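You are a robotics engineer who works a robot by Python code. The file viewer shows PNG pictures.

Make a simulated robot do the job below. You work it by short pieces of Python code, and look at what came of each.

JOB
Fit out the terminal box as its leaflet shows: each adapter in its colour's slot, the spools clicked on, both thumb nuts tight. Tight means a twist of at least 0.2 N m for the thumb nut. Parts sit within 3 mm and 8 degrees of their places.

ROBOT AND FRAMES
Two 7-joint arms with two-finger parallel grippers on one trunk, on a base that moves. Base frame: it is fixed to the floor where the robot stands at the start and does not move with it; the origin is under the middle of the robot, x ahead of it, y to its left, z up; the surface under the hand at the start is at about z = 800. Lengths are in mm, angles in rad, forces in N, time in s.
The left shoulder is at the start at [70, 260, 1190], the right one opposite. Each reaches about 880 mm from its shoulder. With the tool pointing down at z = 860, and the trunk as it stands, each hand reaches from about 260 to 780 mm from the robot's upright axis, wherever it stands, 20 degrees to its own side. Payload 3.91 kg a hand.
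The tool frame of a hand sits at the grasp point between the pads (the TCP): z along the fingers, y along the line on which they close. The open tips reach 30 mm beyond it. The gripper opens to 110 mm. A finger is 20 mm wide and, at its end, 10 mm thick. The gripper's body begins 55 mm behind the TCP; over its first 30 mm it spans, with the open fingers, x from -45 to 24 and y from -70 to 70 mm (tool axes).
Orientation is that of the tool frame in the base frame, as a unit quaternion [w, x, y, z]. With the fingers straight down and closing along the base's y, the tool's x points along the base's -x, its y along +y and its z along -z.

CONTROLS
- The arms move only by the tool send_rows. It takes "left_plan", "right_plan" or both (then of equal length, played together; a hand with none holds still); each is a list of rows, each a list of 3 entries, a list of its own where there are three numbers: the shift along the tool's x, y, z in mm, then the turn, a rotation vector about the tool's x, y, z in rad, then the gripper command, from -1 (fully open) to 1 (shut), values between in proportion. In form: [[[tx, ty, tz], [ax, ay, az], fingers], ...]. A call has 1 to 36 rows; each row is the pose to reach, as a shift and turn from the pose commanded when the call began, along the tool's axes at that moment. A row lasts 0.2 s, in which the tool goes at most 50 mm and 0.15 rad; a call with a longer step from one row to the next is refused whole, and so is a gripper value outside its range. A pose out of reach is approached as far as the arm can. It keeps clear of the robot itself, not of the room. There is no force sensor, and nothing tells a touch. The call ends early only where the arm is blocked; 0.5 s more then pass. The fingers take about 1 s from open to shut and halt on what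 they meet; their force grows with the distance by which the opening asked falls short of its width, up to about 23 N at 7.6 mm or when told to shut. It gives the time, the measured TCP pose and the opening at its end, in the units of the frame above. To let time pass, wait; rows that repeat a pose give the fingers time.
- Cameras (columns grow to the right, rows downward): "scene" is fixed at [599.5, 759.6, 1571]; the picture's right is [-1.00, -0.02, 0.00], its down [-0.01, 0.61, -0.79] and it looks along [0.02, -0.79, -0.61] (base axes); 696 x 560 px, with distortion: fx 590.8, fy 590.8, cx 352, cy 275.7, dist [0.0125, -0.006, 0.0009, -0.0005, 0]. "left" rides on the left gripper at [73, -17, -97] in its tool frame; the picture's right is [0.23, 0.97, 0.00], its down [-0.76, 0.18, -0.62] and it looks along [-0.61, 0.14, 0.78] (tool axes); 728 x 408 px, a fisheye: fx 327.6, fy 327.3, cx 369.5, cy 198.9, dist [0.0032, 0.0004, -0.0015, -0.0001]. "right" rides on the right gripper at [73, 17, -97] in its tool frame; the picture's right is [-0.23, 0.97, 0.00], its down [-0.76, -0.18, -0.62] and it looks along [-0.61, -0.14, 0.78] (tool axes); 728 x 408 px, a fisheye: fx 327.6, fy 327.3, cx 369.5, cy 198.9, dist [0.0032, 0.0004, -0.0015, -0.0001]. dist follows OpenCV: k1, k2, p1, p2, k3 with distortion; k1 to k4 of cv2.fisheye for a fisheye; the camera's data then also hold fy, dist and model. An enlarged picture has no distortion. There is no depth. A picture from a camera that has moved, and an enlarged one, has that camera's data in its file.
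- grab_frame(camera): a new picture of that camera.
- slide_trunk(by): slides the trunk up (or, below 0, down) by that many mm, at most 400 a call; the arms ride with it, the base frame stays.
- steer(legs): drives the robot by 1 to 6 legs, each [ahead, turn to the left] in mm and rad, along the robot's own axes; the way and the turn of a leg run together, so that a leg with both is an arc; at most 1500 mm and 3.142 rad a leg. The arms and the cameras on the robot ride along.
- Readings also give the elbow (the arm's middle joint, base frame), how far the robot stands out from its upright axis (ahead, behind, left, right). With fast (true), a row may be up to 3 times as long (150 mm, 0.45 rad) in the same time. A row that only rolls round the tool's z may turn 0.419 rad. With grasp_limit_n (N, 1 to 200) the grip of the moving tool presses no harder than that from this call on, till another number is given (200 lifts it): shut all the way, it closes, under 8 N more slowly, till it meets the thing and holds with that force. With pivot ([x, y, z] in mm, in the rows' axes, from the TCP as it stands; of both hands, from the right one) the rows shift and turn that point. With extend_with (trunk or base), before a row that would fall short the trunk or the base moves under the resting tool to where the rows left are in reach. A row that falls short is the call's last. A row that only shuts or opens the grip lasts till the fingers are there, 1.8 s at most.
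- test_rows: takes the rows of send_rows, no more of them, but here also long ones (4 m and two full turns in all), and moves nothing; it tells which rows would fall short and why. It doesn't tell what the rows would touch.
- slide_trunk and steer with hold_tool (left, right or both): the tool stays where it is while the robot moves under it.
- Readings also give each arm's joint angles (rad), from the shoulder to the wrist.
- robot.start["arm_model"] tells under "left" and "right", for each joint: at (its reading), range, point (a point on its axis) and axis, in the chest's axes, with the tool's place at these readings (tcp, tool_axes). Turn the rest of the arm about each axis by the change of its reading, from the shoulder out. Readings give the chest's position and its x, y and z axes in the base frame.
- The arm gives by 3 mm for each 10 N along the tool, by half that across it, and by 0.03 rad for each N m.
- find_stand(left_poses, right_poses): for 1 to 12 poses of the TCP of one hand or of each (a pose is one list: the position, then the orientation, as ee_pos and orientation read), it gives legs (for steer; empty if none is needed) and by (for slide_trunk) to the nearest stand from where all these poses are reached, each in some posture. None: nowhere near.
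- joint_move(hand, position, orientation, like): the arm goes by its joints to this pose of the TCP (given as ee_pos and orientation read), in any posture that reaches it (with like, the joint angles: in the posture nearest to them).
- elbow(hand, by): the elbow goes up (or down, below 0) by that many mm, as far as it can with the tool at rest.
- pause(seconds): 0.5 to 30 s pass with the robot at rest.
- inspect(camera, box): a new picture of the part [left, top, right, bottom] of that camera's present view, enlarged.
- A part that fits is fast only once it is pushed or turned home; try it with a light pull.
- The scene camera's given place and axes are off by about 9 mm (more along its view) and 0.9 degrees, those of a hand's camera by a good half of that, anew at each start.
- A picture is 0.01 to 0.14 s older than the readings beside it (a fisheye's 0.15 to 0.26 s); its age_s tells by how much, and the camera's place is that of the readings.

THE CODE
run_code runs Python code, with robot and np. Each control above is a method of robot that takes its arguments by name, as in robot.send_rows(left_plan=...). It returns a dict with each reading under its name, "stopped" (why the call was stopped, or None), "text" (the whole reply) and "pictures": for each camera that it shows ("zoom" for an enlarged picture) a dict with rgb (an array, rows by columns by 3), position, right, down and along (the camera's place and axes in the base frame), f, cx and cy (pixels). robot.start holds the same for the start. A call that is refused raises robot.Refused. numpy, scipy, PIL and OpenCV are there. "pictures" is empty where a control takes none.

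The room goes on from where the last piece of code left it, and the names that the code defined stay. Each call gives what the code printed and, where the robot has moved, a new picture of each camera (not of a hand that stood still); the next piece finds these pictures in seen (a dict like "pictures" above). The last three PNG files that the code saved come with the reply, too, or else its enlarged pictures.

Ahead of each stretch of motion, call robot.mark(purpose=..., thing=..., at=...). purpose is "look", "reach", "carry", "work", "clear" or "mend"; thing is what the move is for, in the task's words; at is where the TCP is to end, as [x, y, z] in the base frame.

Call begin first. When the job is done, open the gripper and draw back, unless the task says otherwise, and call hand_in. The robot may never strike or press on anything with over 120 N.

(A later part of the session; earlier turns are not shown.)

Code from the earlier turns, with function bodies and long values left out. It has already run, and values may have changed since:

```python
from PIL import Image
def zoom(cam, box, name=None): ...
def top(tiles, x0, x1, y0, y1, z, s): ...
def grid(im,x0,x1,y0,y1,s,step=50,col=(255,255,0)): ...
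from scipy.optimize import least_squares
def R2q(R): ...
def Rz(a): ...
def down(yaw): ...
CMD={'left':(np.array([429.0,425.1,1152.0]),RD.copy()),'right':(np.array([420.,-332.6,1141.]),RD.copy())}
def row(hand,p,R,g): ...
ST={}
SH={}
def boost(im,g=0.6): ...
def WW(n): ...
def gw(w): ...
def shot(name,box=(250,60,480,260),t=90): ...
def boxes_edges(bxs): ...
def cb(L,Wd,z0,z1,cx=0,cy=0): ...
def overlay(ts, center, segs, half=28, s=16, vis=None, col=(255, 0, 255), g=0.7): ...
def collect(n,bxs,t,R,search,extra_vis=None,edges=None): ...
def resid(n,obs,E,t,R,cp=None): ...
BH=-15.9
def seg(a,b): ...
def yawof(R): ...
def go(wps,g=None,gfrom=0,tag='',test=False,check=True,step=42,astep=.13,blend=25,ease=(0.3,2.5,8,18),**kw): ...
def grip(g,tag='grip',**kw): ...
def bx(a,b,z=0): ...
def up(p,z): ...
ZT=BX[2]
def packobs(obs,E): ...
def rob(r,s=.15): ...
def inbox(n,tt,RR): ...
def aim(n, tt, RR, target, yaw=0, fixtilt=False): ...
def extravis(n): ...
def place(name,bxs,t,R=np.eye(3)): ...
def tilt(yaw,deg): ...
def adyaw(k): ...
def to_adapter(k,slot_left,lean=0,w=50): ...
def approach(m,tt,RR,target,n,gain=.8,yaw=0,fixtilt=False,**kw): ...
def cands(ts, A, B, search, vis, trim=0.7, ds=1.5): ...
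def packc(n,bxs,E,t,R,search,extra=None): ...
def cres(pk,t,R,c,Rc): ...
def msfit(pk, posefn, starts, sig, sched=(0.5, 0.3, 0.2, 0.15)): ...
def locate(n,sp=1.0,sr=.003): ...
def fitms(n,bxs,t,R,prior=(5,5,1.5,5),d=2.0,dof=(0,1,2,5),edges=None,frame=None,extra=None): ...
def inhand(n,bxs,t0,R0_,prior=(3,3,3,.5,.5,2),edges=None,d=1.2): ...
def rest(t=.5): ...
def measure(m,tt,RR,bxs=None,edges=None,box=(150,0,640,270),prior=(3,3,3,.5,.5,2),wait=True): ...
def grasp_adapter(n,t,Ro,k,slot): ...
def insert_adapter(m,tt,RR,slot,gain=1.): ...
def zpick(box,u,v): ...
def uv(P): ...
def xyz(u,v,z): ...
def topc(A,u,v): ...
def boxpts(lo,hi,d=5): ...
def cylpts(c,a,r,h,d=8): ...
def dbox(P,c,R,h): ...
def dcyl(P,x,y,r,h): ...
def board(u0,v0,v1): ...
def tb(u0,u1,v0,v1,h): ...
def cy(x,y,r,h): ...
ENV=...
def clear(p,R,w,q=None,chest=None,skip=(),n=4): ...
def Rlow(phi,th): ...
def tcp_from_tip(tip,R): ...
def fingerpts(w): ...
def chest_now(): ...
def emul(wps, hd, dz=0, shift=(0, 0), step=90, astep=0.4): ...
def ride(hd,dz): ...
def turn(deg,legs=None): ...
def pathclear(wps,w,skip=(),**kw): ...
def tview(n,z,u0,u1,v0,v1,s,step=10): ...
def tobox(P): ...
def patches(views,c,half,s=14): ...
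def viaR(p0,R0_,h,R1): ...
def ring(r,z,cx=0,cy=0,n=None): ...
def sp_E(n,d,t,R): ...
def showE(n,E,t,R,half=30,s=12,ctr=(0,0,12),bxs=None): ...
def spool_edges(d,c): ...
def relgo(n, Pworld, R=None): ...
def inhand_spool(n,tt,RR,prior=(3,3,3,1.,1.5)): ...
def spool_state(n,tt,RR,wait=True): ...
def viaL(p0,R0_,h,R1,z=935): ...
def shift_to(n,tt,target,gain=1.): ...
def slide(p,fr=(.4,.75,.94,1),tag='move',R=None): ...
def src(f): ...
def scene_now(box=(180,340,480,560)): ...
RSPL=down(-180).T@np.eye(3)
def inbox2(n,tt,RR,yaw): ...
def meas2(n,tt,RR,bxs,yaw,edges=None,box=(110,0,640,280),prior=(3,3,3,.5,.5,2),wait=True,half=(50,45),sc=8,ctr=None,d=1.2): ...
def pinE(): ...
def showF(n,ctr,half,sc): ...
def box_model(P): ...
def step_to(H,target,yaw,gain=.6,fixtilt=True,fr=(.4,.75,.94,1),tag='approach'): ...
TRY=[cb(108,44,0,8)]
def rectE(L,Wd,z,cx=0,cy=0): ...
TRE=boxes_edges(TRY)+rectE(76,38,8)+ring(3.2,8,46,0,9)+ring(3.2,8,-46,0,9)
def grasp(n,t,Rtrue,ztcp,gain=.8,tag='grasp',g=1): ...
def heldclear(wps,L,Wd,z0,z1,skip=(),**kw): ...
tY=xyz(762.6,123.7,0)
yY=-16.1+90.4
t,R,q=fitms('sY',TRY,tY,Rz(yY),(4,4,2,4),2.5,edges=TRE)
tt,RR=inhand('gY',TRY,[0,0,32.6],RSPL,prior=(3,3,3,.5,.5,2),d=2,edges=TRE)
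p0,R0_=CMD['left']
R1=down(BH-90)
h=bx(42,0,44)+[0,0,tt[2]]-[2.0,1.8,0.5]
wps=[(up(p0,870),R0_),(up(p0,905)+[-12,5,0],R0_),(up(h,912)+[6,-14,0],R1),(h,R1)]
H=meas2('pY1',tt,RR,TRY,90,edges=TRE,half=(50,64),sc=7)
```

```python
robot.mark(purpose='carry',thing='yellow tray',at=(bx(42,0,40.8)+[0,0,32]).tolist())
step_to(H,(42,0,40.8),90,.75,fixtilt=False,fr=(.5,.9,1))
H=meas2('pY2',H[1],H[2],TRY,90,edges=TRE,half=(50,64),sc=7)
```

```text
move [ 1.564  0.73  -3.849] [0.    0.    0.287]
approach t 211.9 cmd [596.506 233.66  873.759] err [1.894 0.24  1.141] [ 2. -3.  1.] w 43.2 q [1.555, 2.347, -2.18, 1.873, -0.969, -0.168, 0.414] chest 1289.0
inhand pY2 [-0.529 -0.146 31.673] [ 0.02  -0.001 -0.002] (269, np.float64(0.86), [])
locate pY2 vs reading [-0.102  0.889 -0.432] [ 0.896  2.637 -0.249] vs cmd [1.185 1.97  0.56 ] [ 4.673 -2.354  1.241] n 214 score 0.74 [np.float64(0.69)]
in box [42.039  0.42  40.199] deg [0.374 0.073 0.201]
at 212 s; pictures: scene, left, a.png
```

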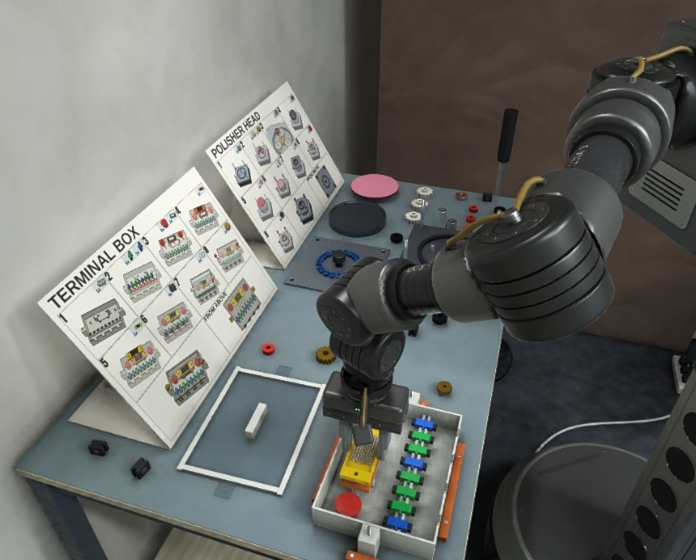

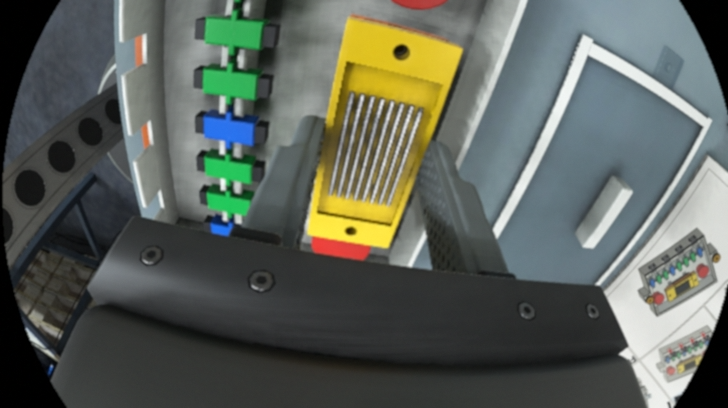

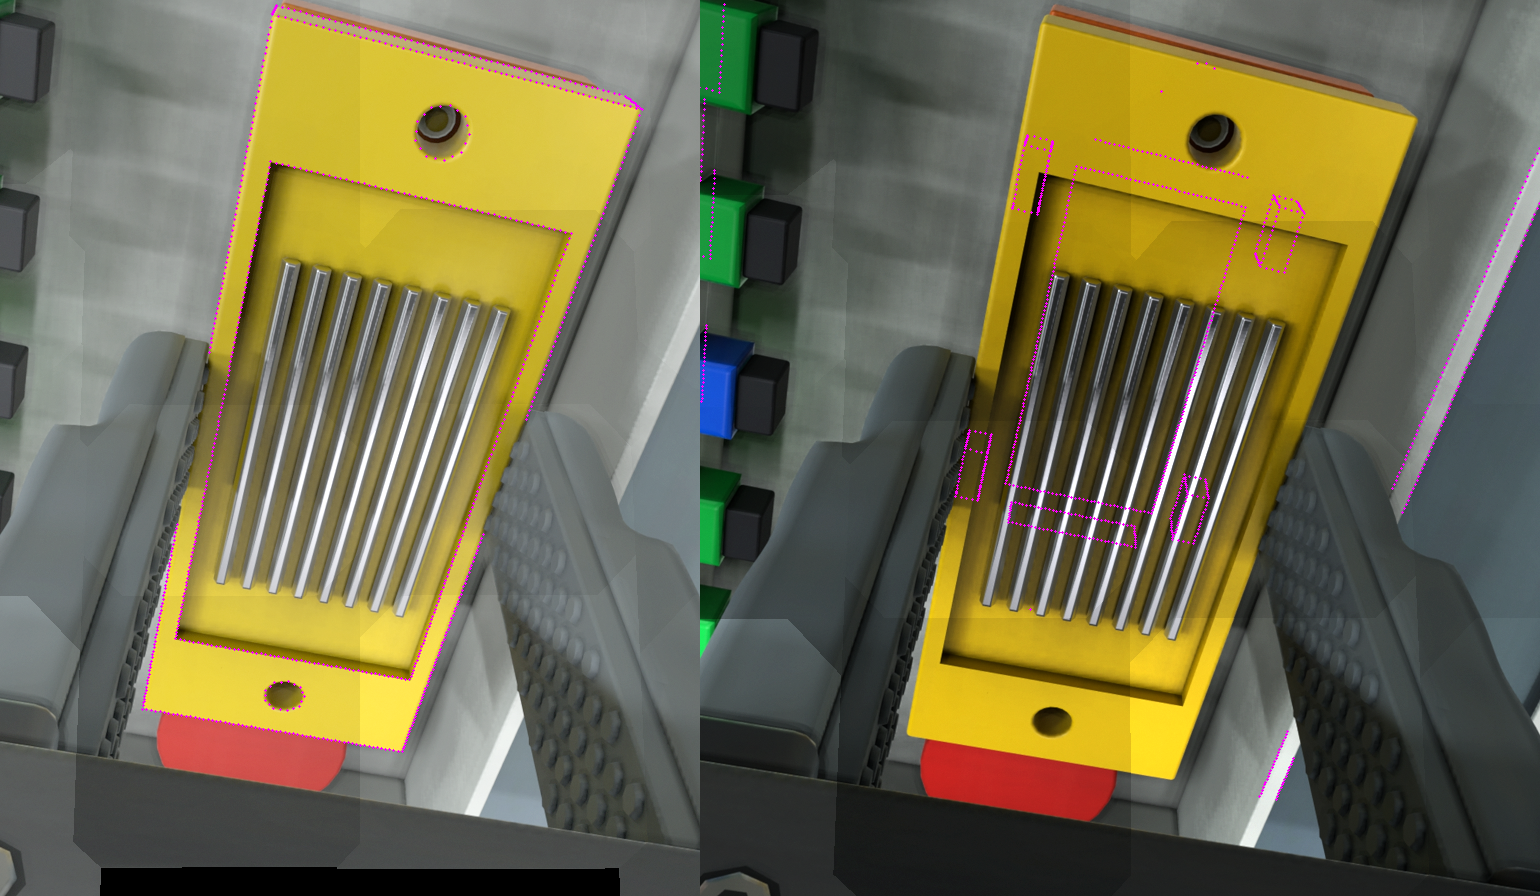

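```python
robot.mark(purpose='carry',thing='yellow tray onto the pins',at=(bx(42,0,28)+[0,0,32]).tolist())
step_to(H,(42,0.15,27.4),90,1.,fixtilt=False,fr=(.1,.35,.65,.9,1),tag='insert')
H=meas2('pY3',H[1],H[2],TRY,90,edges=TRE,half=(50,64),sc=7)
```

```text
move [ -0.11   -0.25  -12.799] [ 0.     0.    -0.201]
insert t 213.7 cmd [596.397 233.409 860.96 ] err [1.903 1.691 0.74 ] [ 1. -2.  2.] w 43.2 q [1.585, 2.339, -2.225, 1.847, -0.946, -0.176, 0.396] chest 1289.1
inhand pY3 [-0.549 -0.134 31.724] [-0.04  -0.052 -0.052] (270, np.float64(0.74), [])
locate pY3 vs reading [-0.407  0.524 -0.036] [1.601 3.415 1.384] vs cmd [1.534 1.858 0.911] [ 1.273 -0.774  4.622] n 211 score 0.73 [np.float64(0.67)]
in box [42.361 -0.    27.701] deg [0.111 0.067 0.246]
at 214 s; pictures: scene, left, a.png
```

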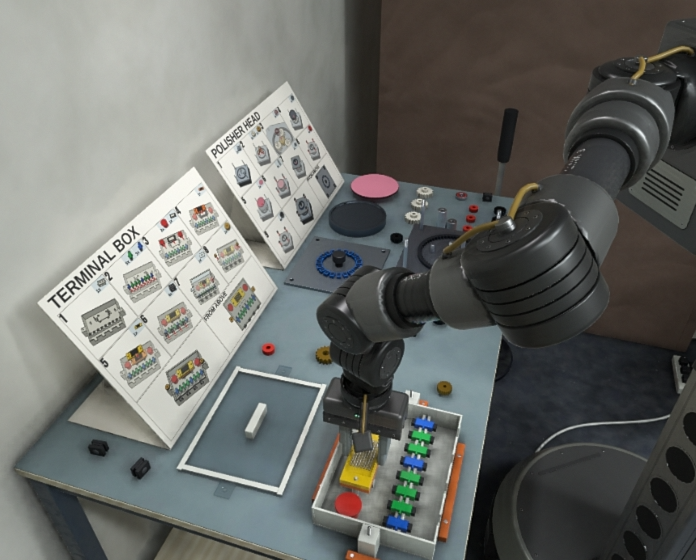

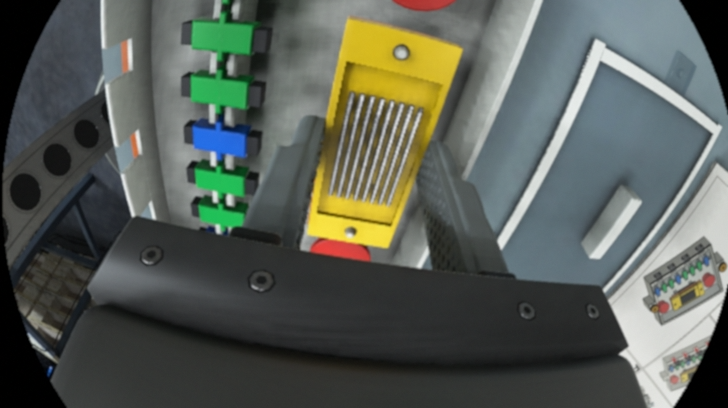

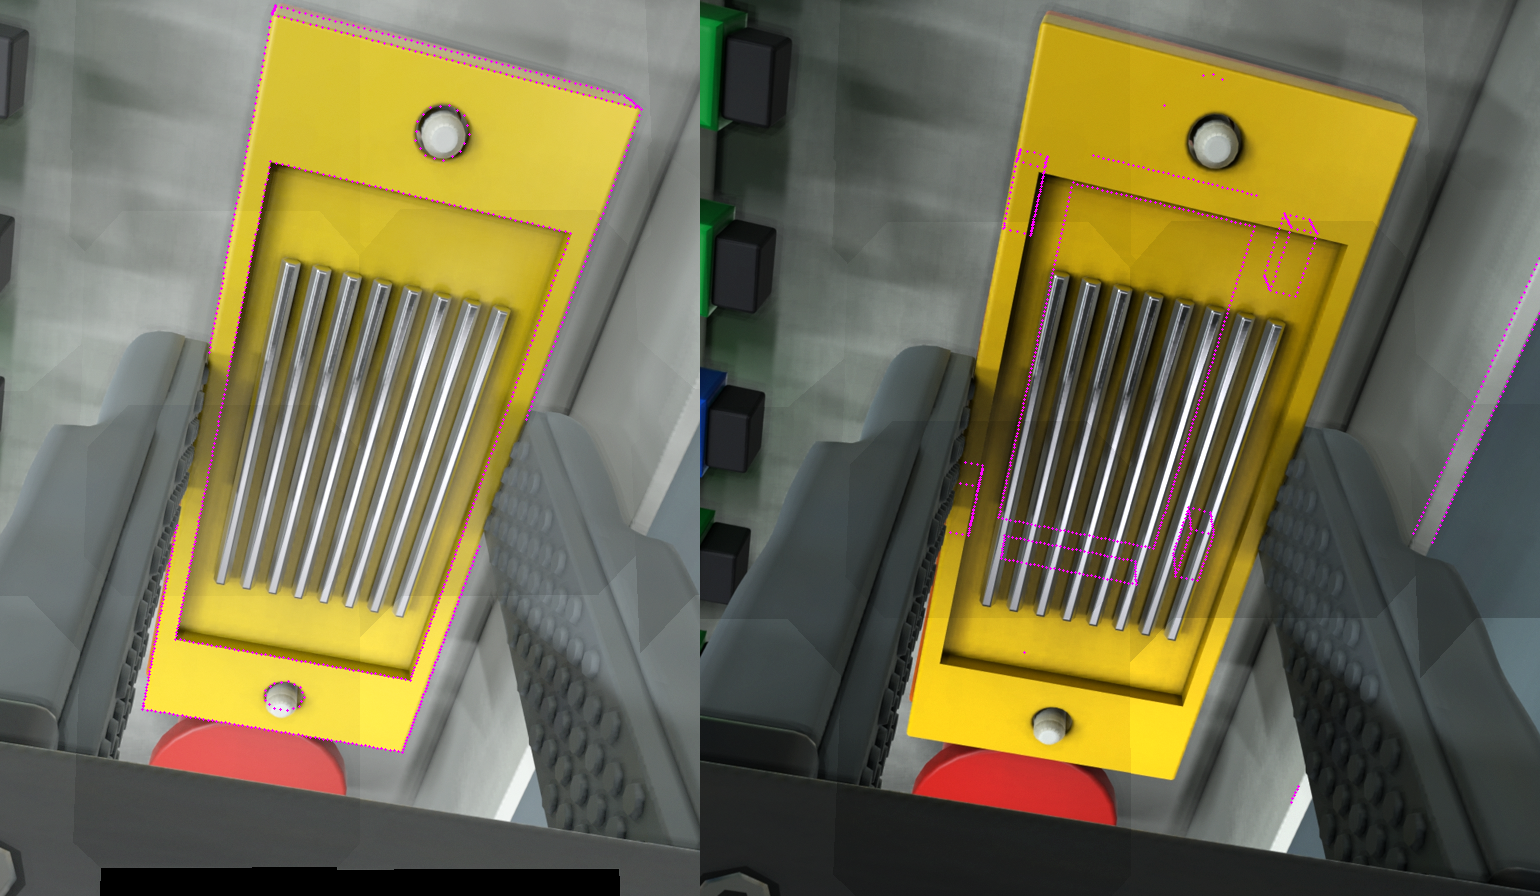

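```python
place('ytray',[cb(44,108,0,8)],[42,0,28]); ENV.pop('ytray',None); ENV.pop('split',None)
SH['sSg']['p']=SH['sSg']['p0']+[0,0,ZT-800.313]; SH['sYg']['p']=SH['sYg']['p0']+[0,0,ZT-801.467]
def GRM(Wd=22,T=14,Hh=23,gap=4,cw=16,cz=3):
    f=(T-gap)/2
    return [cb(Wd,f,0,Hh,0,s_*(gap/2+f/2)) for s_ in(1,-1)]+[cb(cw,gap,cz,Hh)]
S=WW('scene')
ims=[]
for c in[(508,-62),(294,-572),(935,250),(1012,215)]:
    ims.append(boost(grid(top(S,c[0]-30,c[0]+30,c[1]-35,c[1]+45,ZT+22,9),c[0]-30,c[0]+30,c[1]-35,c[1]+45,9,10),.6))
Image.fromarray(np.vstack([np.hstack(ims[:2]),np.hstack(ims[2:])])).save('a.png')
ims=[overlay(WW(n),np.array([c[0],c[1],ZT+11]),[],22,16,None,g=.5) for n,c in[('sSg',(508,-62)),('sYg',(508,-62)),('sB2',(294,-572)),('sB3',(294,-572))]]
Image.fromarray(np.vstack([np.hstack(ims[:2]),np.hstack(ims[2:])])).save('b.png')
```

```text
at 214 s; pictures: a.png, b.png
```

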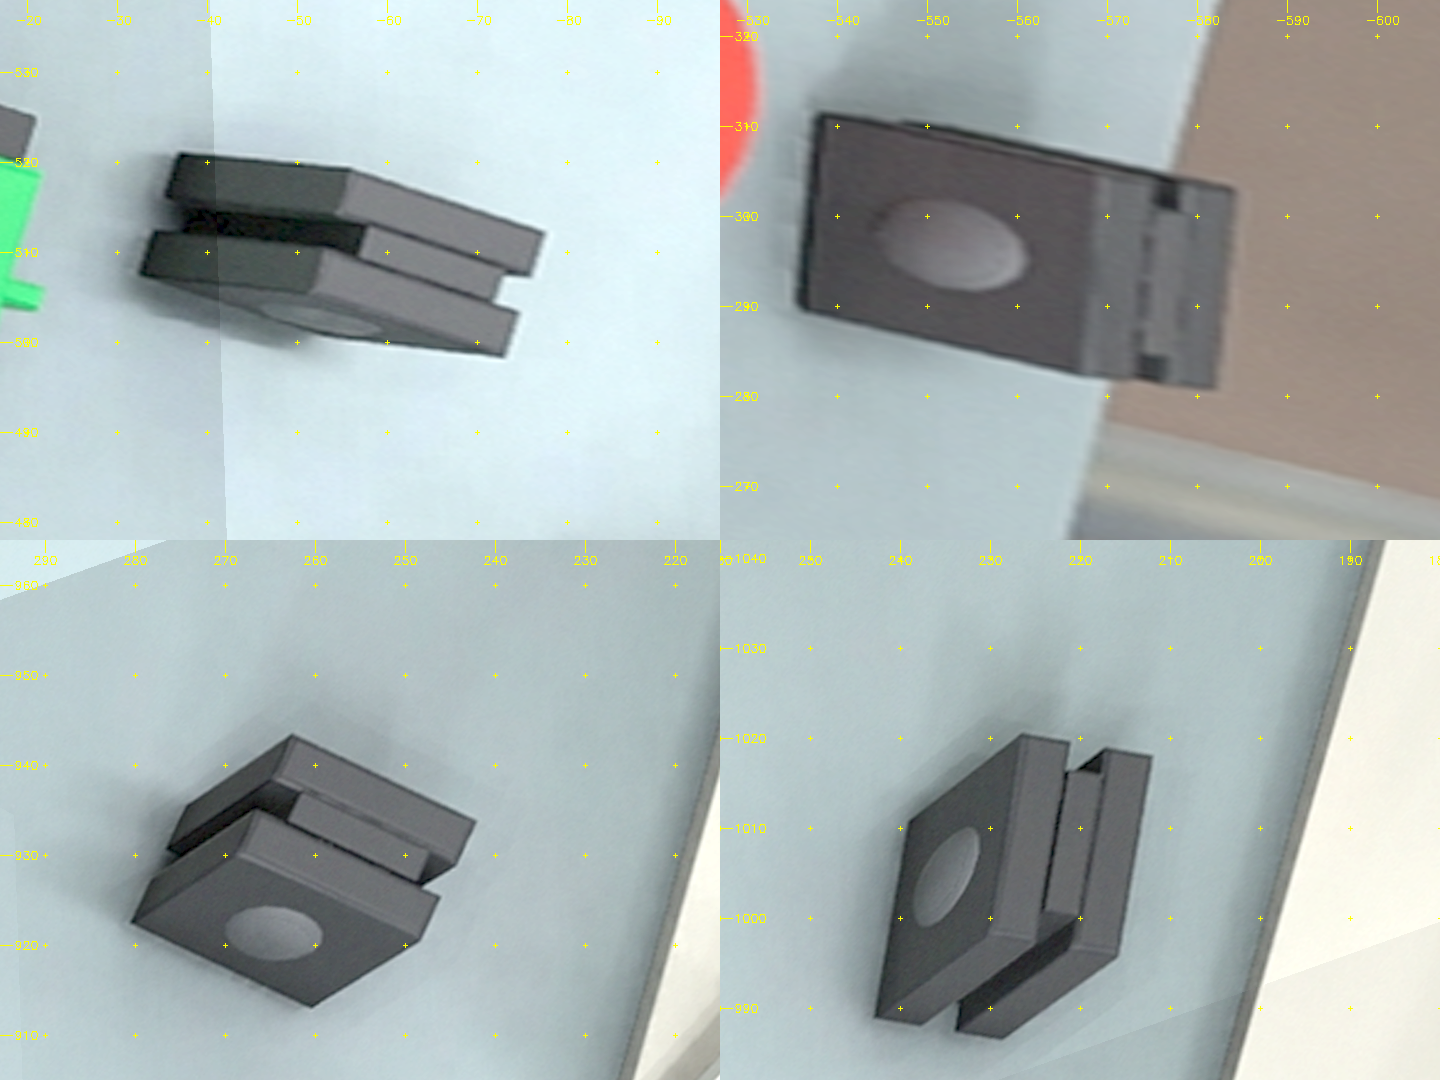

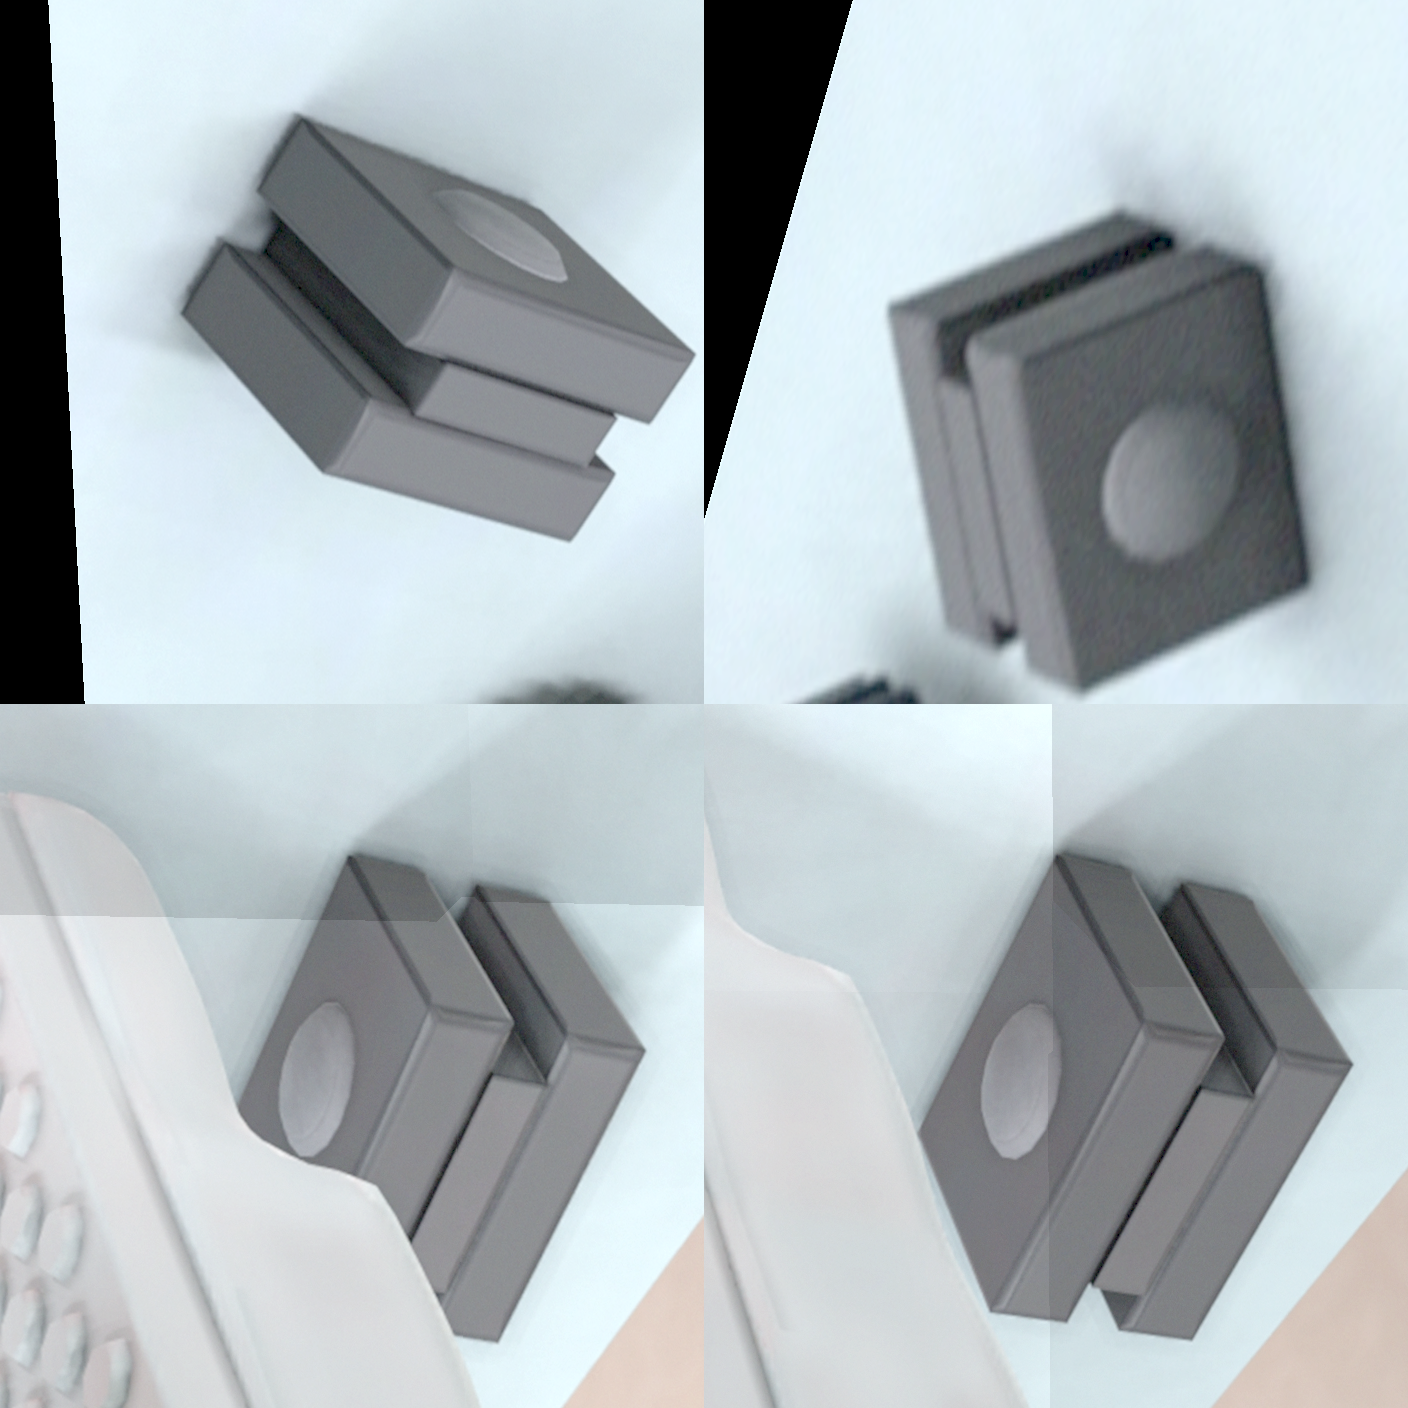

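```python
def GRE(d):
    Wd,T,Hh,gap,cw=d; B=GRM(Wd,T,Hh,gap,cw,3.0)
    E=boxes_edges(B[:2])
    E+=[seg([s_*cw/2,-gap/2,Hh],[s_*cw/2,gap/2,Hh]) for s_ in(1,-1)]
    return B,E
GD=np.array([22,14,22.5,4,16.])
views=[('sSg',(509,-64),72),('sYg',(509,-64),72),('sB2',(294,-573),-6),('sB3',(294,-573),-6),('scene',(509,-64),72),('scene',(293,-575),-6),('scene',(932,255.5),65),('scene',(1008,220.5),-9)]
PS=[]
for n,c,y in views:
    B,E=GRE(GD); t=np.array([*c,ZT]); R=Rz(y)
    for d in(3.5,1): t,R,q=fitms(n,B,t,R,(5,5,6),d,(0,1,5),E,np.eye(3))
    PS.append((t,R)); print(n,t,yawof(R),q)
for it,srch in enumerate((1.2,.7,.5)):
    B,E=GRE(GD); OBS=[collect(n,B,t,R,srch,edges=E) for (n,_,_),(t,R) in zip(views,PS)]
    def f(x):
        _,E_=GRE(x[:5]); out=[]
        for i,((n,_,_),(t,R)) in enumerate(zip(views,PS)):
            v=x[5+4*i:9+4*i]; out.append(resid(n,OBS[i],E_,t+v[:3],Rz(v[3])@R)); out.append([v[2]*.5,(t[2]+v[2]-ZT)*.5])
        return np.concatenate(out)
    x=least_squares(f,np.r_[GD,np.zeros(4*len(views))],loss='cauchy',f_scale=.15).x; GD=x[:5]
    PS=[(t+x[5+4*i:8+4*i],Rz(x[8+4*i])@R) for i,(t,R) in enumerate(PS)]; print(GD)
for (n,_,_),(t,R) in zip(views,PS): print(n,t,round(yawof(R),1),uv(t))
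GB_,GE=GRE(GD)
ims=[showE(n,GE,t,R,19,11,(0,0,11),GB_) for (n,_,_),(t,R) in zip(views,PS)]
Image.fromarray(np.vstack([np.hstack(ims[:4]),np.hstack(ims[4:])])).save('a.png')
```

```text
sSg [510.664 -66.276 802.445] 73.89551045051293 (161, np.float64(0.41), [np.float64(0.4)])
Traceback (most recent call last):
  File "code129", line 11, in <module>
    for d in(3.5,1): t,R,q=fitms(n,B,t,R,(5,5,6),d,(0,1,5),E,np.eye(3))
                           ~~~~~^^^^^^^^^^^^^^^^^^^^^^^^^^^^^^^^^^^^^^^
  File "code59", line 60, in fitms
    pk=packc(n,bxs,E,*pf(x)[:2],1.2,extra); o2,tot2=msfit(pk,pf,[x],prior,(.25,.15)); t2,R2=pf(o2[0][1])[:2]
                                                    ~~~~~^^^^^^^^^^^^^^^^^^^^^^^^^^^
  File "code59", line 40, in msfit
    r=cres(pk,*posefn(x)); sc=w*np.exp(-.5*(r/s)**2); j=sc.argmax(1); ww=sc[N,j]; r0=r[N,j]; p1=(D[N,j][:,None],w[N,j][:,None],A,e)
  File "code59", line 32, in cres
    D,w,A,e=pk; n=np.cross(D@(R.T@Rc).T,e[:,None,:]); n/=np.linalg.norm(n,axis=2,keepdims=True); return (n*(A-R.T@(c-t))[:,None,:]).sum(2)
                           ~^~~~~~~~~~~
ValueError: matmul: Input operand 1 has a mismatch in its core dimension 0, with gufunc signature (n?,k),(k,m?)->(n?,m?) (size 3 is different from 0)
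at 214 s; pictures: none, as the robot has not moved
```

```python
views=[('sSg',(509,-64),72),('sB2',(294,-573),-6),('sB3',(294,-573),-6),('scene',(509,-64),72),('scene',(293,-575),-6),('scene',(932,255.5),65),('scene',(1008,220.5),-9)]
GD=np.array([22,14,22,4,16.]); PS=[]
for n,c,y in views:
    B,E=GRE(GD); t=np.array([*c,ZT]); R=Rz(y)
    for d in(3.5,1): t,R,q=fitms(n,B,t,R,(5,5,1.,6),d,(0,1,2,5),E,np.eye(3))
    PS.append((t,R)); print(n,t,yawof(R),q)
GB_,GE=GRE(GD)
ims=[showE(n,GE,t,R,19,11,(0,0,11),GB_) for (n,_,_),(t,R) in zip(views,PS)]; ims.append(ims[-1]*0)
Image.fromarray(np.vstack([np.hstack(ims[:4]),np.hstack(ims[4:])])).save('a.png')
```

```text
sSg [513.103 -62.878 806.219] 72.70485199668865 (154, np.float64(0.58), [])
sB2 [ 292.438 -577.235  802.073] -5.697824713443191 (113, np.float64(0.57), [])
sB3 [ 294.304 -575.258  804.636] -6.23289866638663 (131, np.float64(0.58), [np.float64(0.56)])
Traceback (most recent call last):
  File "code130", line 5, in <module>
    for d in(3.5,1): t,R,q=fitms(n,B,t,R,(5,5,1.,6),d,(0,1,2,5),E,np.eye(3))
                           ~~~~~^^^^^^^^^^^^^^^^^^^^^^^^^^^^^^^^^^^^^^^^^^^^
  File "code59", line 60, in fitms
    pk=packc(n,bxs,E,*pf(x)[:2],1.2,extra); o2,tot2=msfit(pk,pf,[x],prior,(.25,.15)); t2,R2=pf(o2[0][1])[:2]
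                                                    ~~~~~^^^^^^^^^^^^^^^^^^^^^^^^^^^
  File "code59", line 40, in msfit
    r=cres(pk,*posefn(x)); sc=w*np.exp(-.5*(r/s)**2); j=sc.argmax(1); ww=sc[N,j]; r0=r[N,j]; p1=(D[N,j][:,None],w[N,j][:,None],A,e)
  File "code59", line 32, in cres
    D,w,A,e=pk; n=np.cross(D@(R.T@Rc).T,e[:,None,:]); n/=np.linalg.norm(n,axis=2,keepdims=True); return (n*(A-R.T@(c-t))[:,None,:]).sum(2)
                           ~^~~~~~~~~~~
ValueError: matmul: Input operand 1 has a mismatch in its core dimension 0, with gufunc signature (n?,k),(k,m?)->(n?,m?) (size 3 is different from 0)
at 214 s; pictures: none, as the robot has not moved
```

```python
GD=np.array([22,14,19,4,16.]); PS=[]
views=[('sSg',(510,-62),72),('sB2',(294,-574),-6),('sB3',(294,-574),-6),('scene',(509,-67),72),('scene',(292.5,-580),-6),('scene',(933.5,253.5),65),('scene',(1009.5,218.5),-9)]
for n,c,y in views:
    B,E=GRE(GD); t=np.array([*c,ZT]); R=Rz(y); q=None
    try:
        for d in(2.5,1): t,R,q=fitms(n,B,t,R,(3,3,5),d,(0,1,5),E,np.eye(3))
    except ValueError: pass
    PS.append((t,R)); print(n,t,yawof(R),q)
GB_,GE=GRE(GD)
ims=[showE(n,GE,t,R,19,11,(0,0,11),GB_) for (n,_,_),(t,R) in zip(views,PS)]; ims.append(ims[-1]*0)
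Image.fromarray(np.vstack([np.hstack(ims[:4]),np.hstack(ims[4:])])).save('a.png')
```

```text
sSg [508.041 -68.661 802.445] 71.44302554827254 (147, np.float64(0.38), [np.float64(0.35)])
sB2 [ 291.021 -578.768  802.445] -4.914948777150716 (111, np.float64(0.57), [])
sB3 [ 294.237 -575.338  802.445] -6.214026030136663 (89, np.float64(0.41), [])
scene [509.    -67.    802.445] 72.0 None
scene [ 292.5   -580.     802.445] -6.000000000000001 None
scene [933.5   253.5   802.445] 65.0 None
scene [1009.5    218.5    802.445] -9.0 None
at 214 s; pictures: a.png
```

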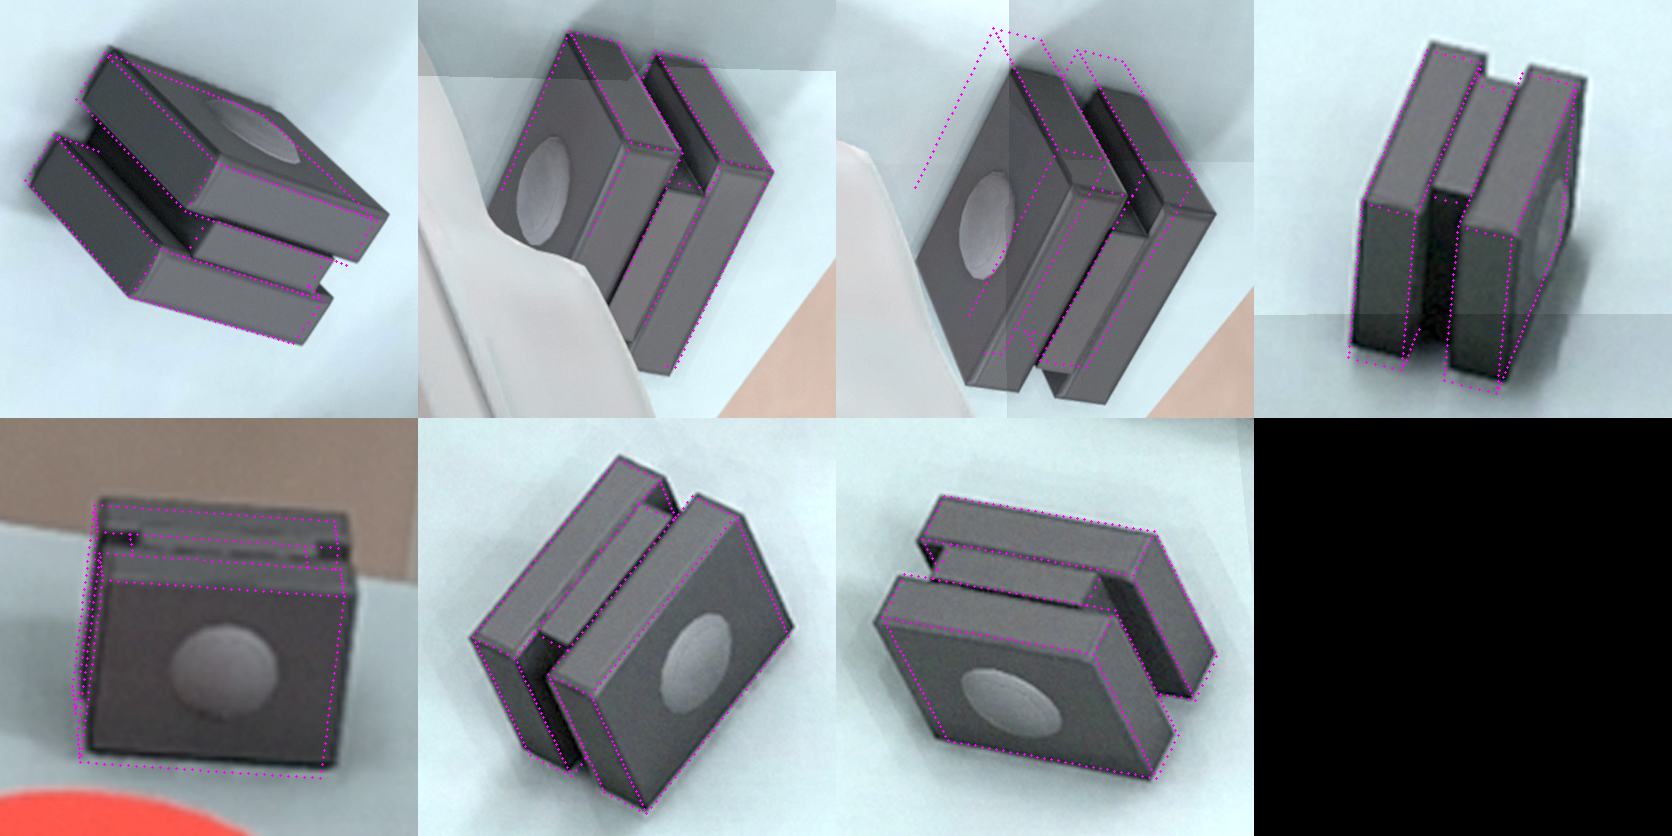

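```python
p0,R0_=CMD['left']
tG=np.array([509,-66.5,ZT]); yG=72.
h=tG+[0,0,30+29]-[1.5,1.5,-1.5]; R1=down(yG-180)
wps=[(up(p0,905),R0_),((575,90,910),down(-107)),(up(h,905)+[12,20,0],R1),(up(h,885),R1),(h,R1)]
print(go(wps,g=gw(30),test=True,blend=30,step=45)); pathclear(wps,30,skip=('box','grom'),blend=30,step=45)
print(clear(tG+[0,0,37],R1,30,skip=('grom',)))
```

```text
13 rows: every row is in reach
every row is in reach
13 rows; least clearances [('studR', 25.1), ('table', 30.5), ('sp1', 31.5), ('st2', 56.7), ('sp2', 60.8)] end q [ 1.475  1.408 -2.283  2.278 -0.909 -0.502  1.599]
[('table', 7.0), ('sp2', 54.9), ('pbase', 56.2), ('st2', 58.1)]
at 214 s; pictures: scene
```

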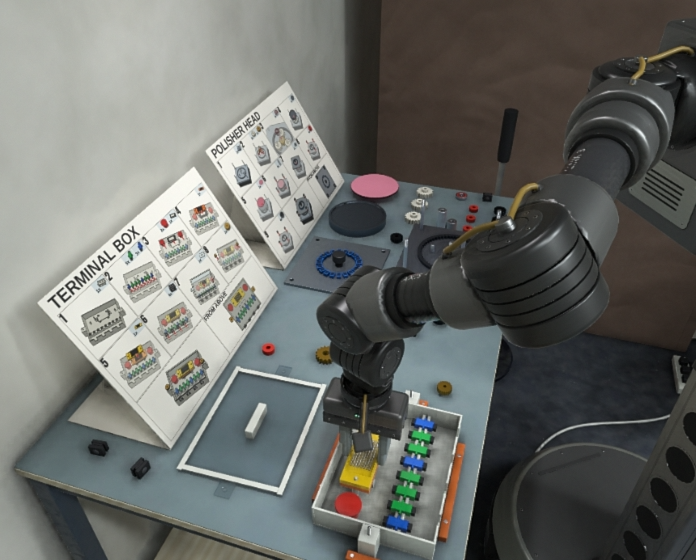

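```python
for b in(-75,-25,25,75):
    n_=bx(-83.5,b,18+37)
    t_=robot.test_rows(left_plan=[row('left',p,R,0) for p,R in [(up(p0,905),R0_),(up(n_,905),down(BH-90)),(n_,down(BH-90))]])['text']; print(b,n_,t_)
print(robot.test_rows(left_plan=[row('left',p,R,0) for p,R in wps+[(tG+[0,0,37],R1),(up(tG,905),R1),((520,90,908),R1),(up(bx(-83.5,-75,0),905),down(BH-90)),(bx(-83.5,-75,55),down(BH-90))]])['text'])
```

```text
-75 [456.211 196.705 857.445] every row is in reach
-25 [469.753 244.837 857.445] every row is in reach
25 [483.295 292.968 857.445] every row is in reach
75 [496.837 341.099 857.445] every row is in reach
every row is in reach
at 214 s; pictures: scene
```

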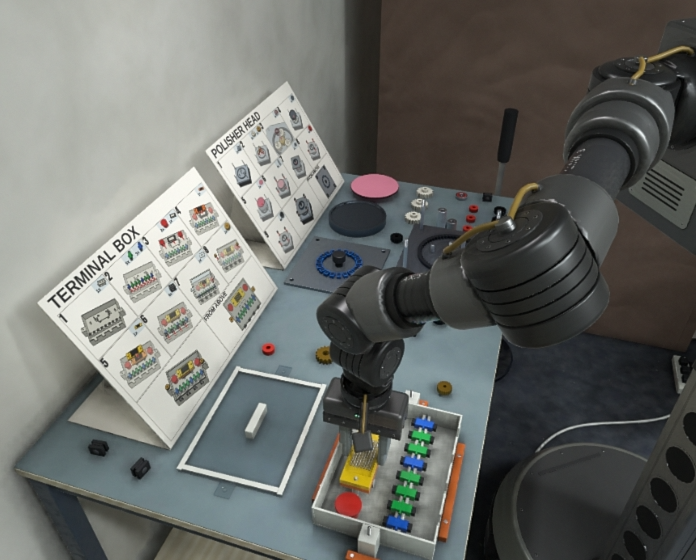

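```python
am=robot.start['arm_model']['left']
print({k:(v if k in('tcp',) else None) for k,v in am.items()} if isinstance(am,dict) else type(am))
try:
    for j in am['joints']: print(j)
except Exception as e: print(am)
G3=np.array([933.5,253.5,ZT+37]); G4=np.array([1009.5,218.5,ZT+37])
def pose(p,R): return [float(a) for a in p]+[float(a) for a in R2q(R)]
try: R2q
except NameError:
    from scipy.spatial.transform import Rotation as Rot
    def R2q(R): q=Rot.from_matrix(R).as_quat(); return np.r_[q[3],q[:3]]
for bs in((-75,-25),(75,25)):
    r=robot.find_stand(left_poses=[pose(G3,down(65-180)),pose(G4,down(-9-180))]+[pose(bx(-83.5,b,55),down(BH-90)) for b in bs]); print(bs,r['text'])
print({k:v for k,v in ST.items() if 'ahead' in k or 'stands' in k or 'out' in k or 'base' in k})
print(list(ST.keys()))
```

```text
{'at': None, 'range': None, 'point': None, 'axis': None, 'slides': None, 'tcp': [429.3, 425.1, -38.0], 'tool_axes': None, 'A': None}
{'at': [-0.33964, 2.40262, 0.43494, 1.96821, -1.17216, 0.6805, 2.44189], 'range': [[-1.15192, 2.96706], [-0.40143, 2.56563], [-2.56563, 2.56563], [0.03491, 2.51327], [-1.46608, 1.46608], [-2.00713, 2.00713], [-3.00197, 3.00197]], 'point': [[69.8, 187.7, 0.1], [69.8, 260.1, 0.1], [97.8, 336.6, 79.2], [192.5, 505.3, 262.8], [392.0, 393.7, 212.3], [429.3, 425.1, 152.0], [429.3, 425.1, 97.0]], 'axis': [[0.0, -1.0, 0.0], [0.9429, 0.0, -0.3331], [-0.2462, -0.6735, -0.697], [0.1938, 0.6704, -0.7163], [-0.5946, -0.5005, -0.6293], [-0.6439, 0.7651, -0.0001], [-0.0001, 0.0, 1.0]], 'slides': [False, False, False, False, False, False, False], 'tcp': [429.3, 425.1, -38.0], 'tool_axes': [[-1.0, 0.0001, -0.0001], [0.0001, 1.0, 0.0], [0.0001, 0.0, -1.0]], 'A': [array([ 0., -1.,  0.]), array([ 0.943,  0.   , -0.333]), array([-0.246, -0.673, -0.697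]), array([ 0.194,  0.67 , -0.716]), array([-0.595, -0.5  , -0.629]), array([-0.644,  0.765, -0.   ]), array([-0.,  0.,  1.])]}
(-75, -25) legs: [[0.0, -1.571], [-300.0, 0.0], [0.0, 1.309]]
by: 0.0
(75, 25) legs: [[0.0, -1.571], [-300.0, 0.0], [0.0, 1.571]]
by: 0.0
{'stands out': [471.0, 284.0, 713.0, 540.0], "left joints allow a turn about the tool's z of": [3.665, -2.618]}
['clock', 'left_ee_pos', 'left_orientation', 'left_width', 'left_joint angles', 'left_elbow', 'right_ee_pos', 'right_orientation', 'right_width', 'right_joint angles', 'right_elbow', 'trunk travel left (down, up)', 'robot x, y, heading', 'stands out', 'chest position', 'chest axes', 'arm_model', "left joints allow a turn about the tool's z of"]
at 214 s; pictures: scene
```

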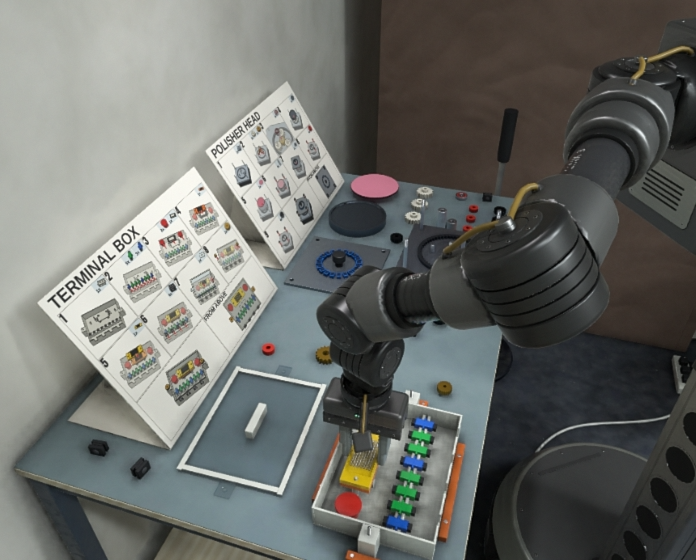

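```python
print(ST['trunk travel left (down, up)'],ST['robot x, y, heading'],ST['right_ee_pos'],ST['right_elbow'])
def seqG(G,yaw,b):
    n_=bx(-83.5,b,55); R1=down(yaw); R2=down(BH-90)
    return [(up(G,900),R1),(G,R1),(up(G,900),R1),(up(n_,900),R2),(n_,R2)]
c=xyz(40,300,0)
print(emul(seqG(G4,-189,-75),-70,0,c[:2]))
c=xyz(40,100,0)
print(emul(seqG(G4,-189,75),-70,-80,c[:2]))
```

```text
[-803.0, 137.0] [-4.8, 1.4, -1.212] [-164.4, -510.3, 1229.6] [-355.3, -362.9, 1575.2]
left hand would fall short: row 4, 5 (row 4: joint 3, 4 at its end (1 is at the shoulder); short by 105.0 mm and 0.279 rad; the last pose is in reach with the trunk moved by 50.0 mm; with extend_with the robot looks for a place from which the rows are in reach)
left hand would fall short: row 1, 2, 3, 4, 5 (row 1: joint 3 at its end (1 is at the shoulder); short by 6.0 mm and 0.017 rad; another posture of the arm reaches the last pose; with extend_with the robot looks for a place from which the rows are in reach)
at 214 s; pictures: scene
```

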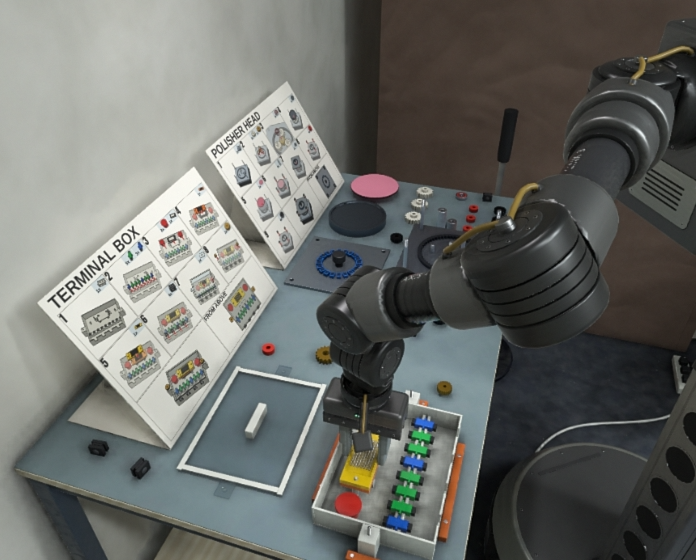

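```python
import re,time
def ok(wps,hd,dz,c):
    t=emul(wps,hd,dz,(c[0]+4.8,c[1]-1.4))
    if 'short' not in t: return 0
    m=re.search(r'short by ([\d.]+) mm',t); return max(1,int(float(m.group(1)))) if m else 999
t0=time.time()
for v0 in(0,100,200,300,400):
  for hd in(-45,-70,-95):
    c=xyz(42,v0,0); out=[]
    sh=c[:2]+(Rz(hd)@[70,260,0])[:2]
    for dz in(-120,0,100):
        r=[ok([(up(G4,880),down(-189)),(G4,down(-189))],hd,dz,c),ok([(up(G3,880),down(-115)),(G3,down(-115))],hd,dz,c)]
        r+=[ok([(up(bx(-83.5,b,55),890),down(BH-90)),(bx(-83.5,b,55),down(BH-90))],hd,dz,c) for b in(-75,-25,25,75)]
        out.append(r)
    print(v0,hd,uv(np.r_[sh,0])[:2].round(),out)
print(time.time()-t0)
```

```text
0 -45 [229. 194.] [[118, 35, 94, 50, 0, 0], [114, 29, 0, 0, 0, 0], [144, 67, 0, 0, 0, 0]]
0 -70 [293.  97.] [[54, 0, 33, 0, 0, 0], [79, 17, 0, 0, 0, 0], [113, 61, 0, 0, 0, 0]]
0 -95 [311. -19.] [[163, 103, 103, 124, 145, 170], [139, 87, 0, 0, 0, 0], [170, 121, 0, 0, 0, 0]]
100 -45 [229. 294.] [[78, 0, 184, 140, 94, 50], [64, 0, 79, 34, 0, 0], [112, 25, 0, 0, 0, 0]]
100 -70 [293. 197.] [[11, 0, 110, 73, 33, 0], [29, 0, 35, 0, 0, 0], [69, 4, 0, 0, 0, 0]]
100 -95 [311.  81.] [[86, 15, 91, 89, 103, 124], [74, 11, 0, 0, 0, 0], [108, 53, 0, 0, 0, 0]]
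200 -45 [229. 394.] [[50, 0, 269, 224, 184, 140], [37, 0, 178, 130, 85, 34], [93, 38, 0, 0, 0, 0]]
200 -70 [293. 297.] [[0, 0, 173, 143, 110, 73], [9, 0, 91, 71, 35, 0], [34, 0, 0, 0, 0, 0]]
200 -95 [311. 181.] [[11, 0, 131, 106, 92, 90], [17, 0, 50, 0, 0, 0], [58, 31, 0, 0, 0, 0]]
300 -45 [229. 494.] [[42, 0, 362, 317, 269, 224], [55, 0, 275, 227, 178, 130], [87, 6, 0, 0, 0, 0]]
300 -70 [293. 397.] [[0, 0, 239, 207, 173, 143], [0, 0, 160, 126, 92, 71], [9, 0, 0, 0, 0, 0]]
300 -95 [311. 281.] [[0, 0, 169, 151, 131, 106], [0, 0, 100, 79, 50, 0], [18, 0, 0, 0, 0, 0]]
400 -45 [229. 594.] [[49, 0, 451, 409, 362, 317], [61, 0, 373, 324, 276, 227], [97, 16, 0, 0, 0, 0]]
400 -70 [293. 497.] [[0, 0, 316, 280, 239, 208], [0, 0, 224, 192, 161, 126], [41, 0, 0, 0, 0, 0]]
400 -95 [311. 381.] [[0, 0, 205, 189, 170, 152], [0, 0, 122, 121, 101, 79], [28, 0, 0, 0, 0, 0]]
100.29318380355835
at 214 s; pictures: scene
```

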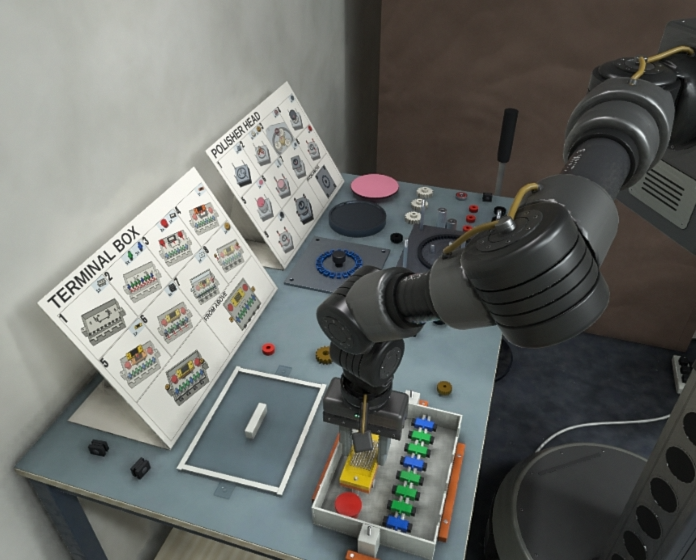

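```python
p0,R0_=CMD['left']
tG=np.array([509,-66.5,ZT]); yG=72.
h=tG+[0,0,30+27]-[1.5,1.5,-1.5]; R1=down(yG-180)
wps=[(up(p0,905),R0_),((575,90,910),down(-107)),(up(h,905)+[12,20,0],R1),(up(h,885),R1),(h,R1)]
robot.mark(purpose='clear',thing='yellow tray',at=up(p0,905).tolist())
grip(gw(52),'open')
robot.mark(purpose='reach',thing='first grommet',at=h.tolist())
go(wps,g=gw(32),gfrom=1.2,tag='to grommet 1',blend=30,step=45)
rest(); SH_=shot('sG1',(300,70,450,220),80)
GD=np.array([22,14,19,4,16.]); GB_,GE=GRE(GD)
t,R,q=fitms('sG1',GB_,tG,Rz(yG),(4,4,2,4),3,edges=GE); print(t,yawof(R),q,SH['sG1']['p'])
Image.fromarray(showE('sG1',GE,t,R,22,22,(0,0,11),GB_)).save('a.png')
```

```text
open t 215.1 cmd [596.397 233.409 860.96 ] err [1.703 1.891 0.64 ] [ 1. -4. -4.] w 52.2 q [1.583, 2.34, -2.225, 1.845, -0.942, -0.175, 0.387] chest 1289.0
to grommet 1 t 217.8 cmd [507.5   -68.    860.945] err [ 1.4    1.2   -2.245] [ 3. -0. -4.] w 32.0 q [1.414, 1.41, -2.231, 2.262, -0.906, -0.504, 1.581] chest 1290.5
[508.46  -65.411 807.553] 71.35448454140743 (149, np.float64(0.55), [np.float64(0.27)]) [509.309 -67.022 859.041]
at 218 s; pictures: scene, left, a.png
```

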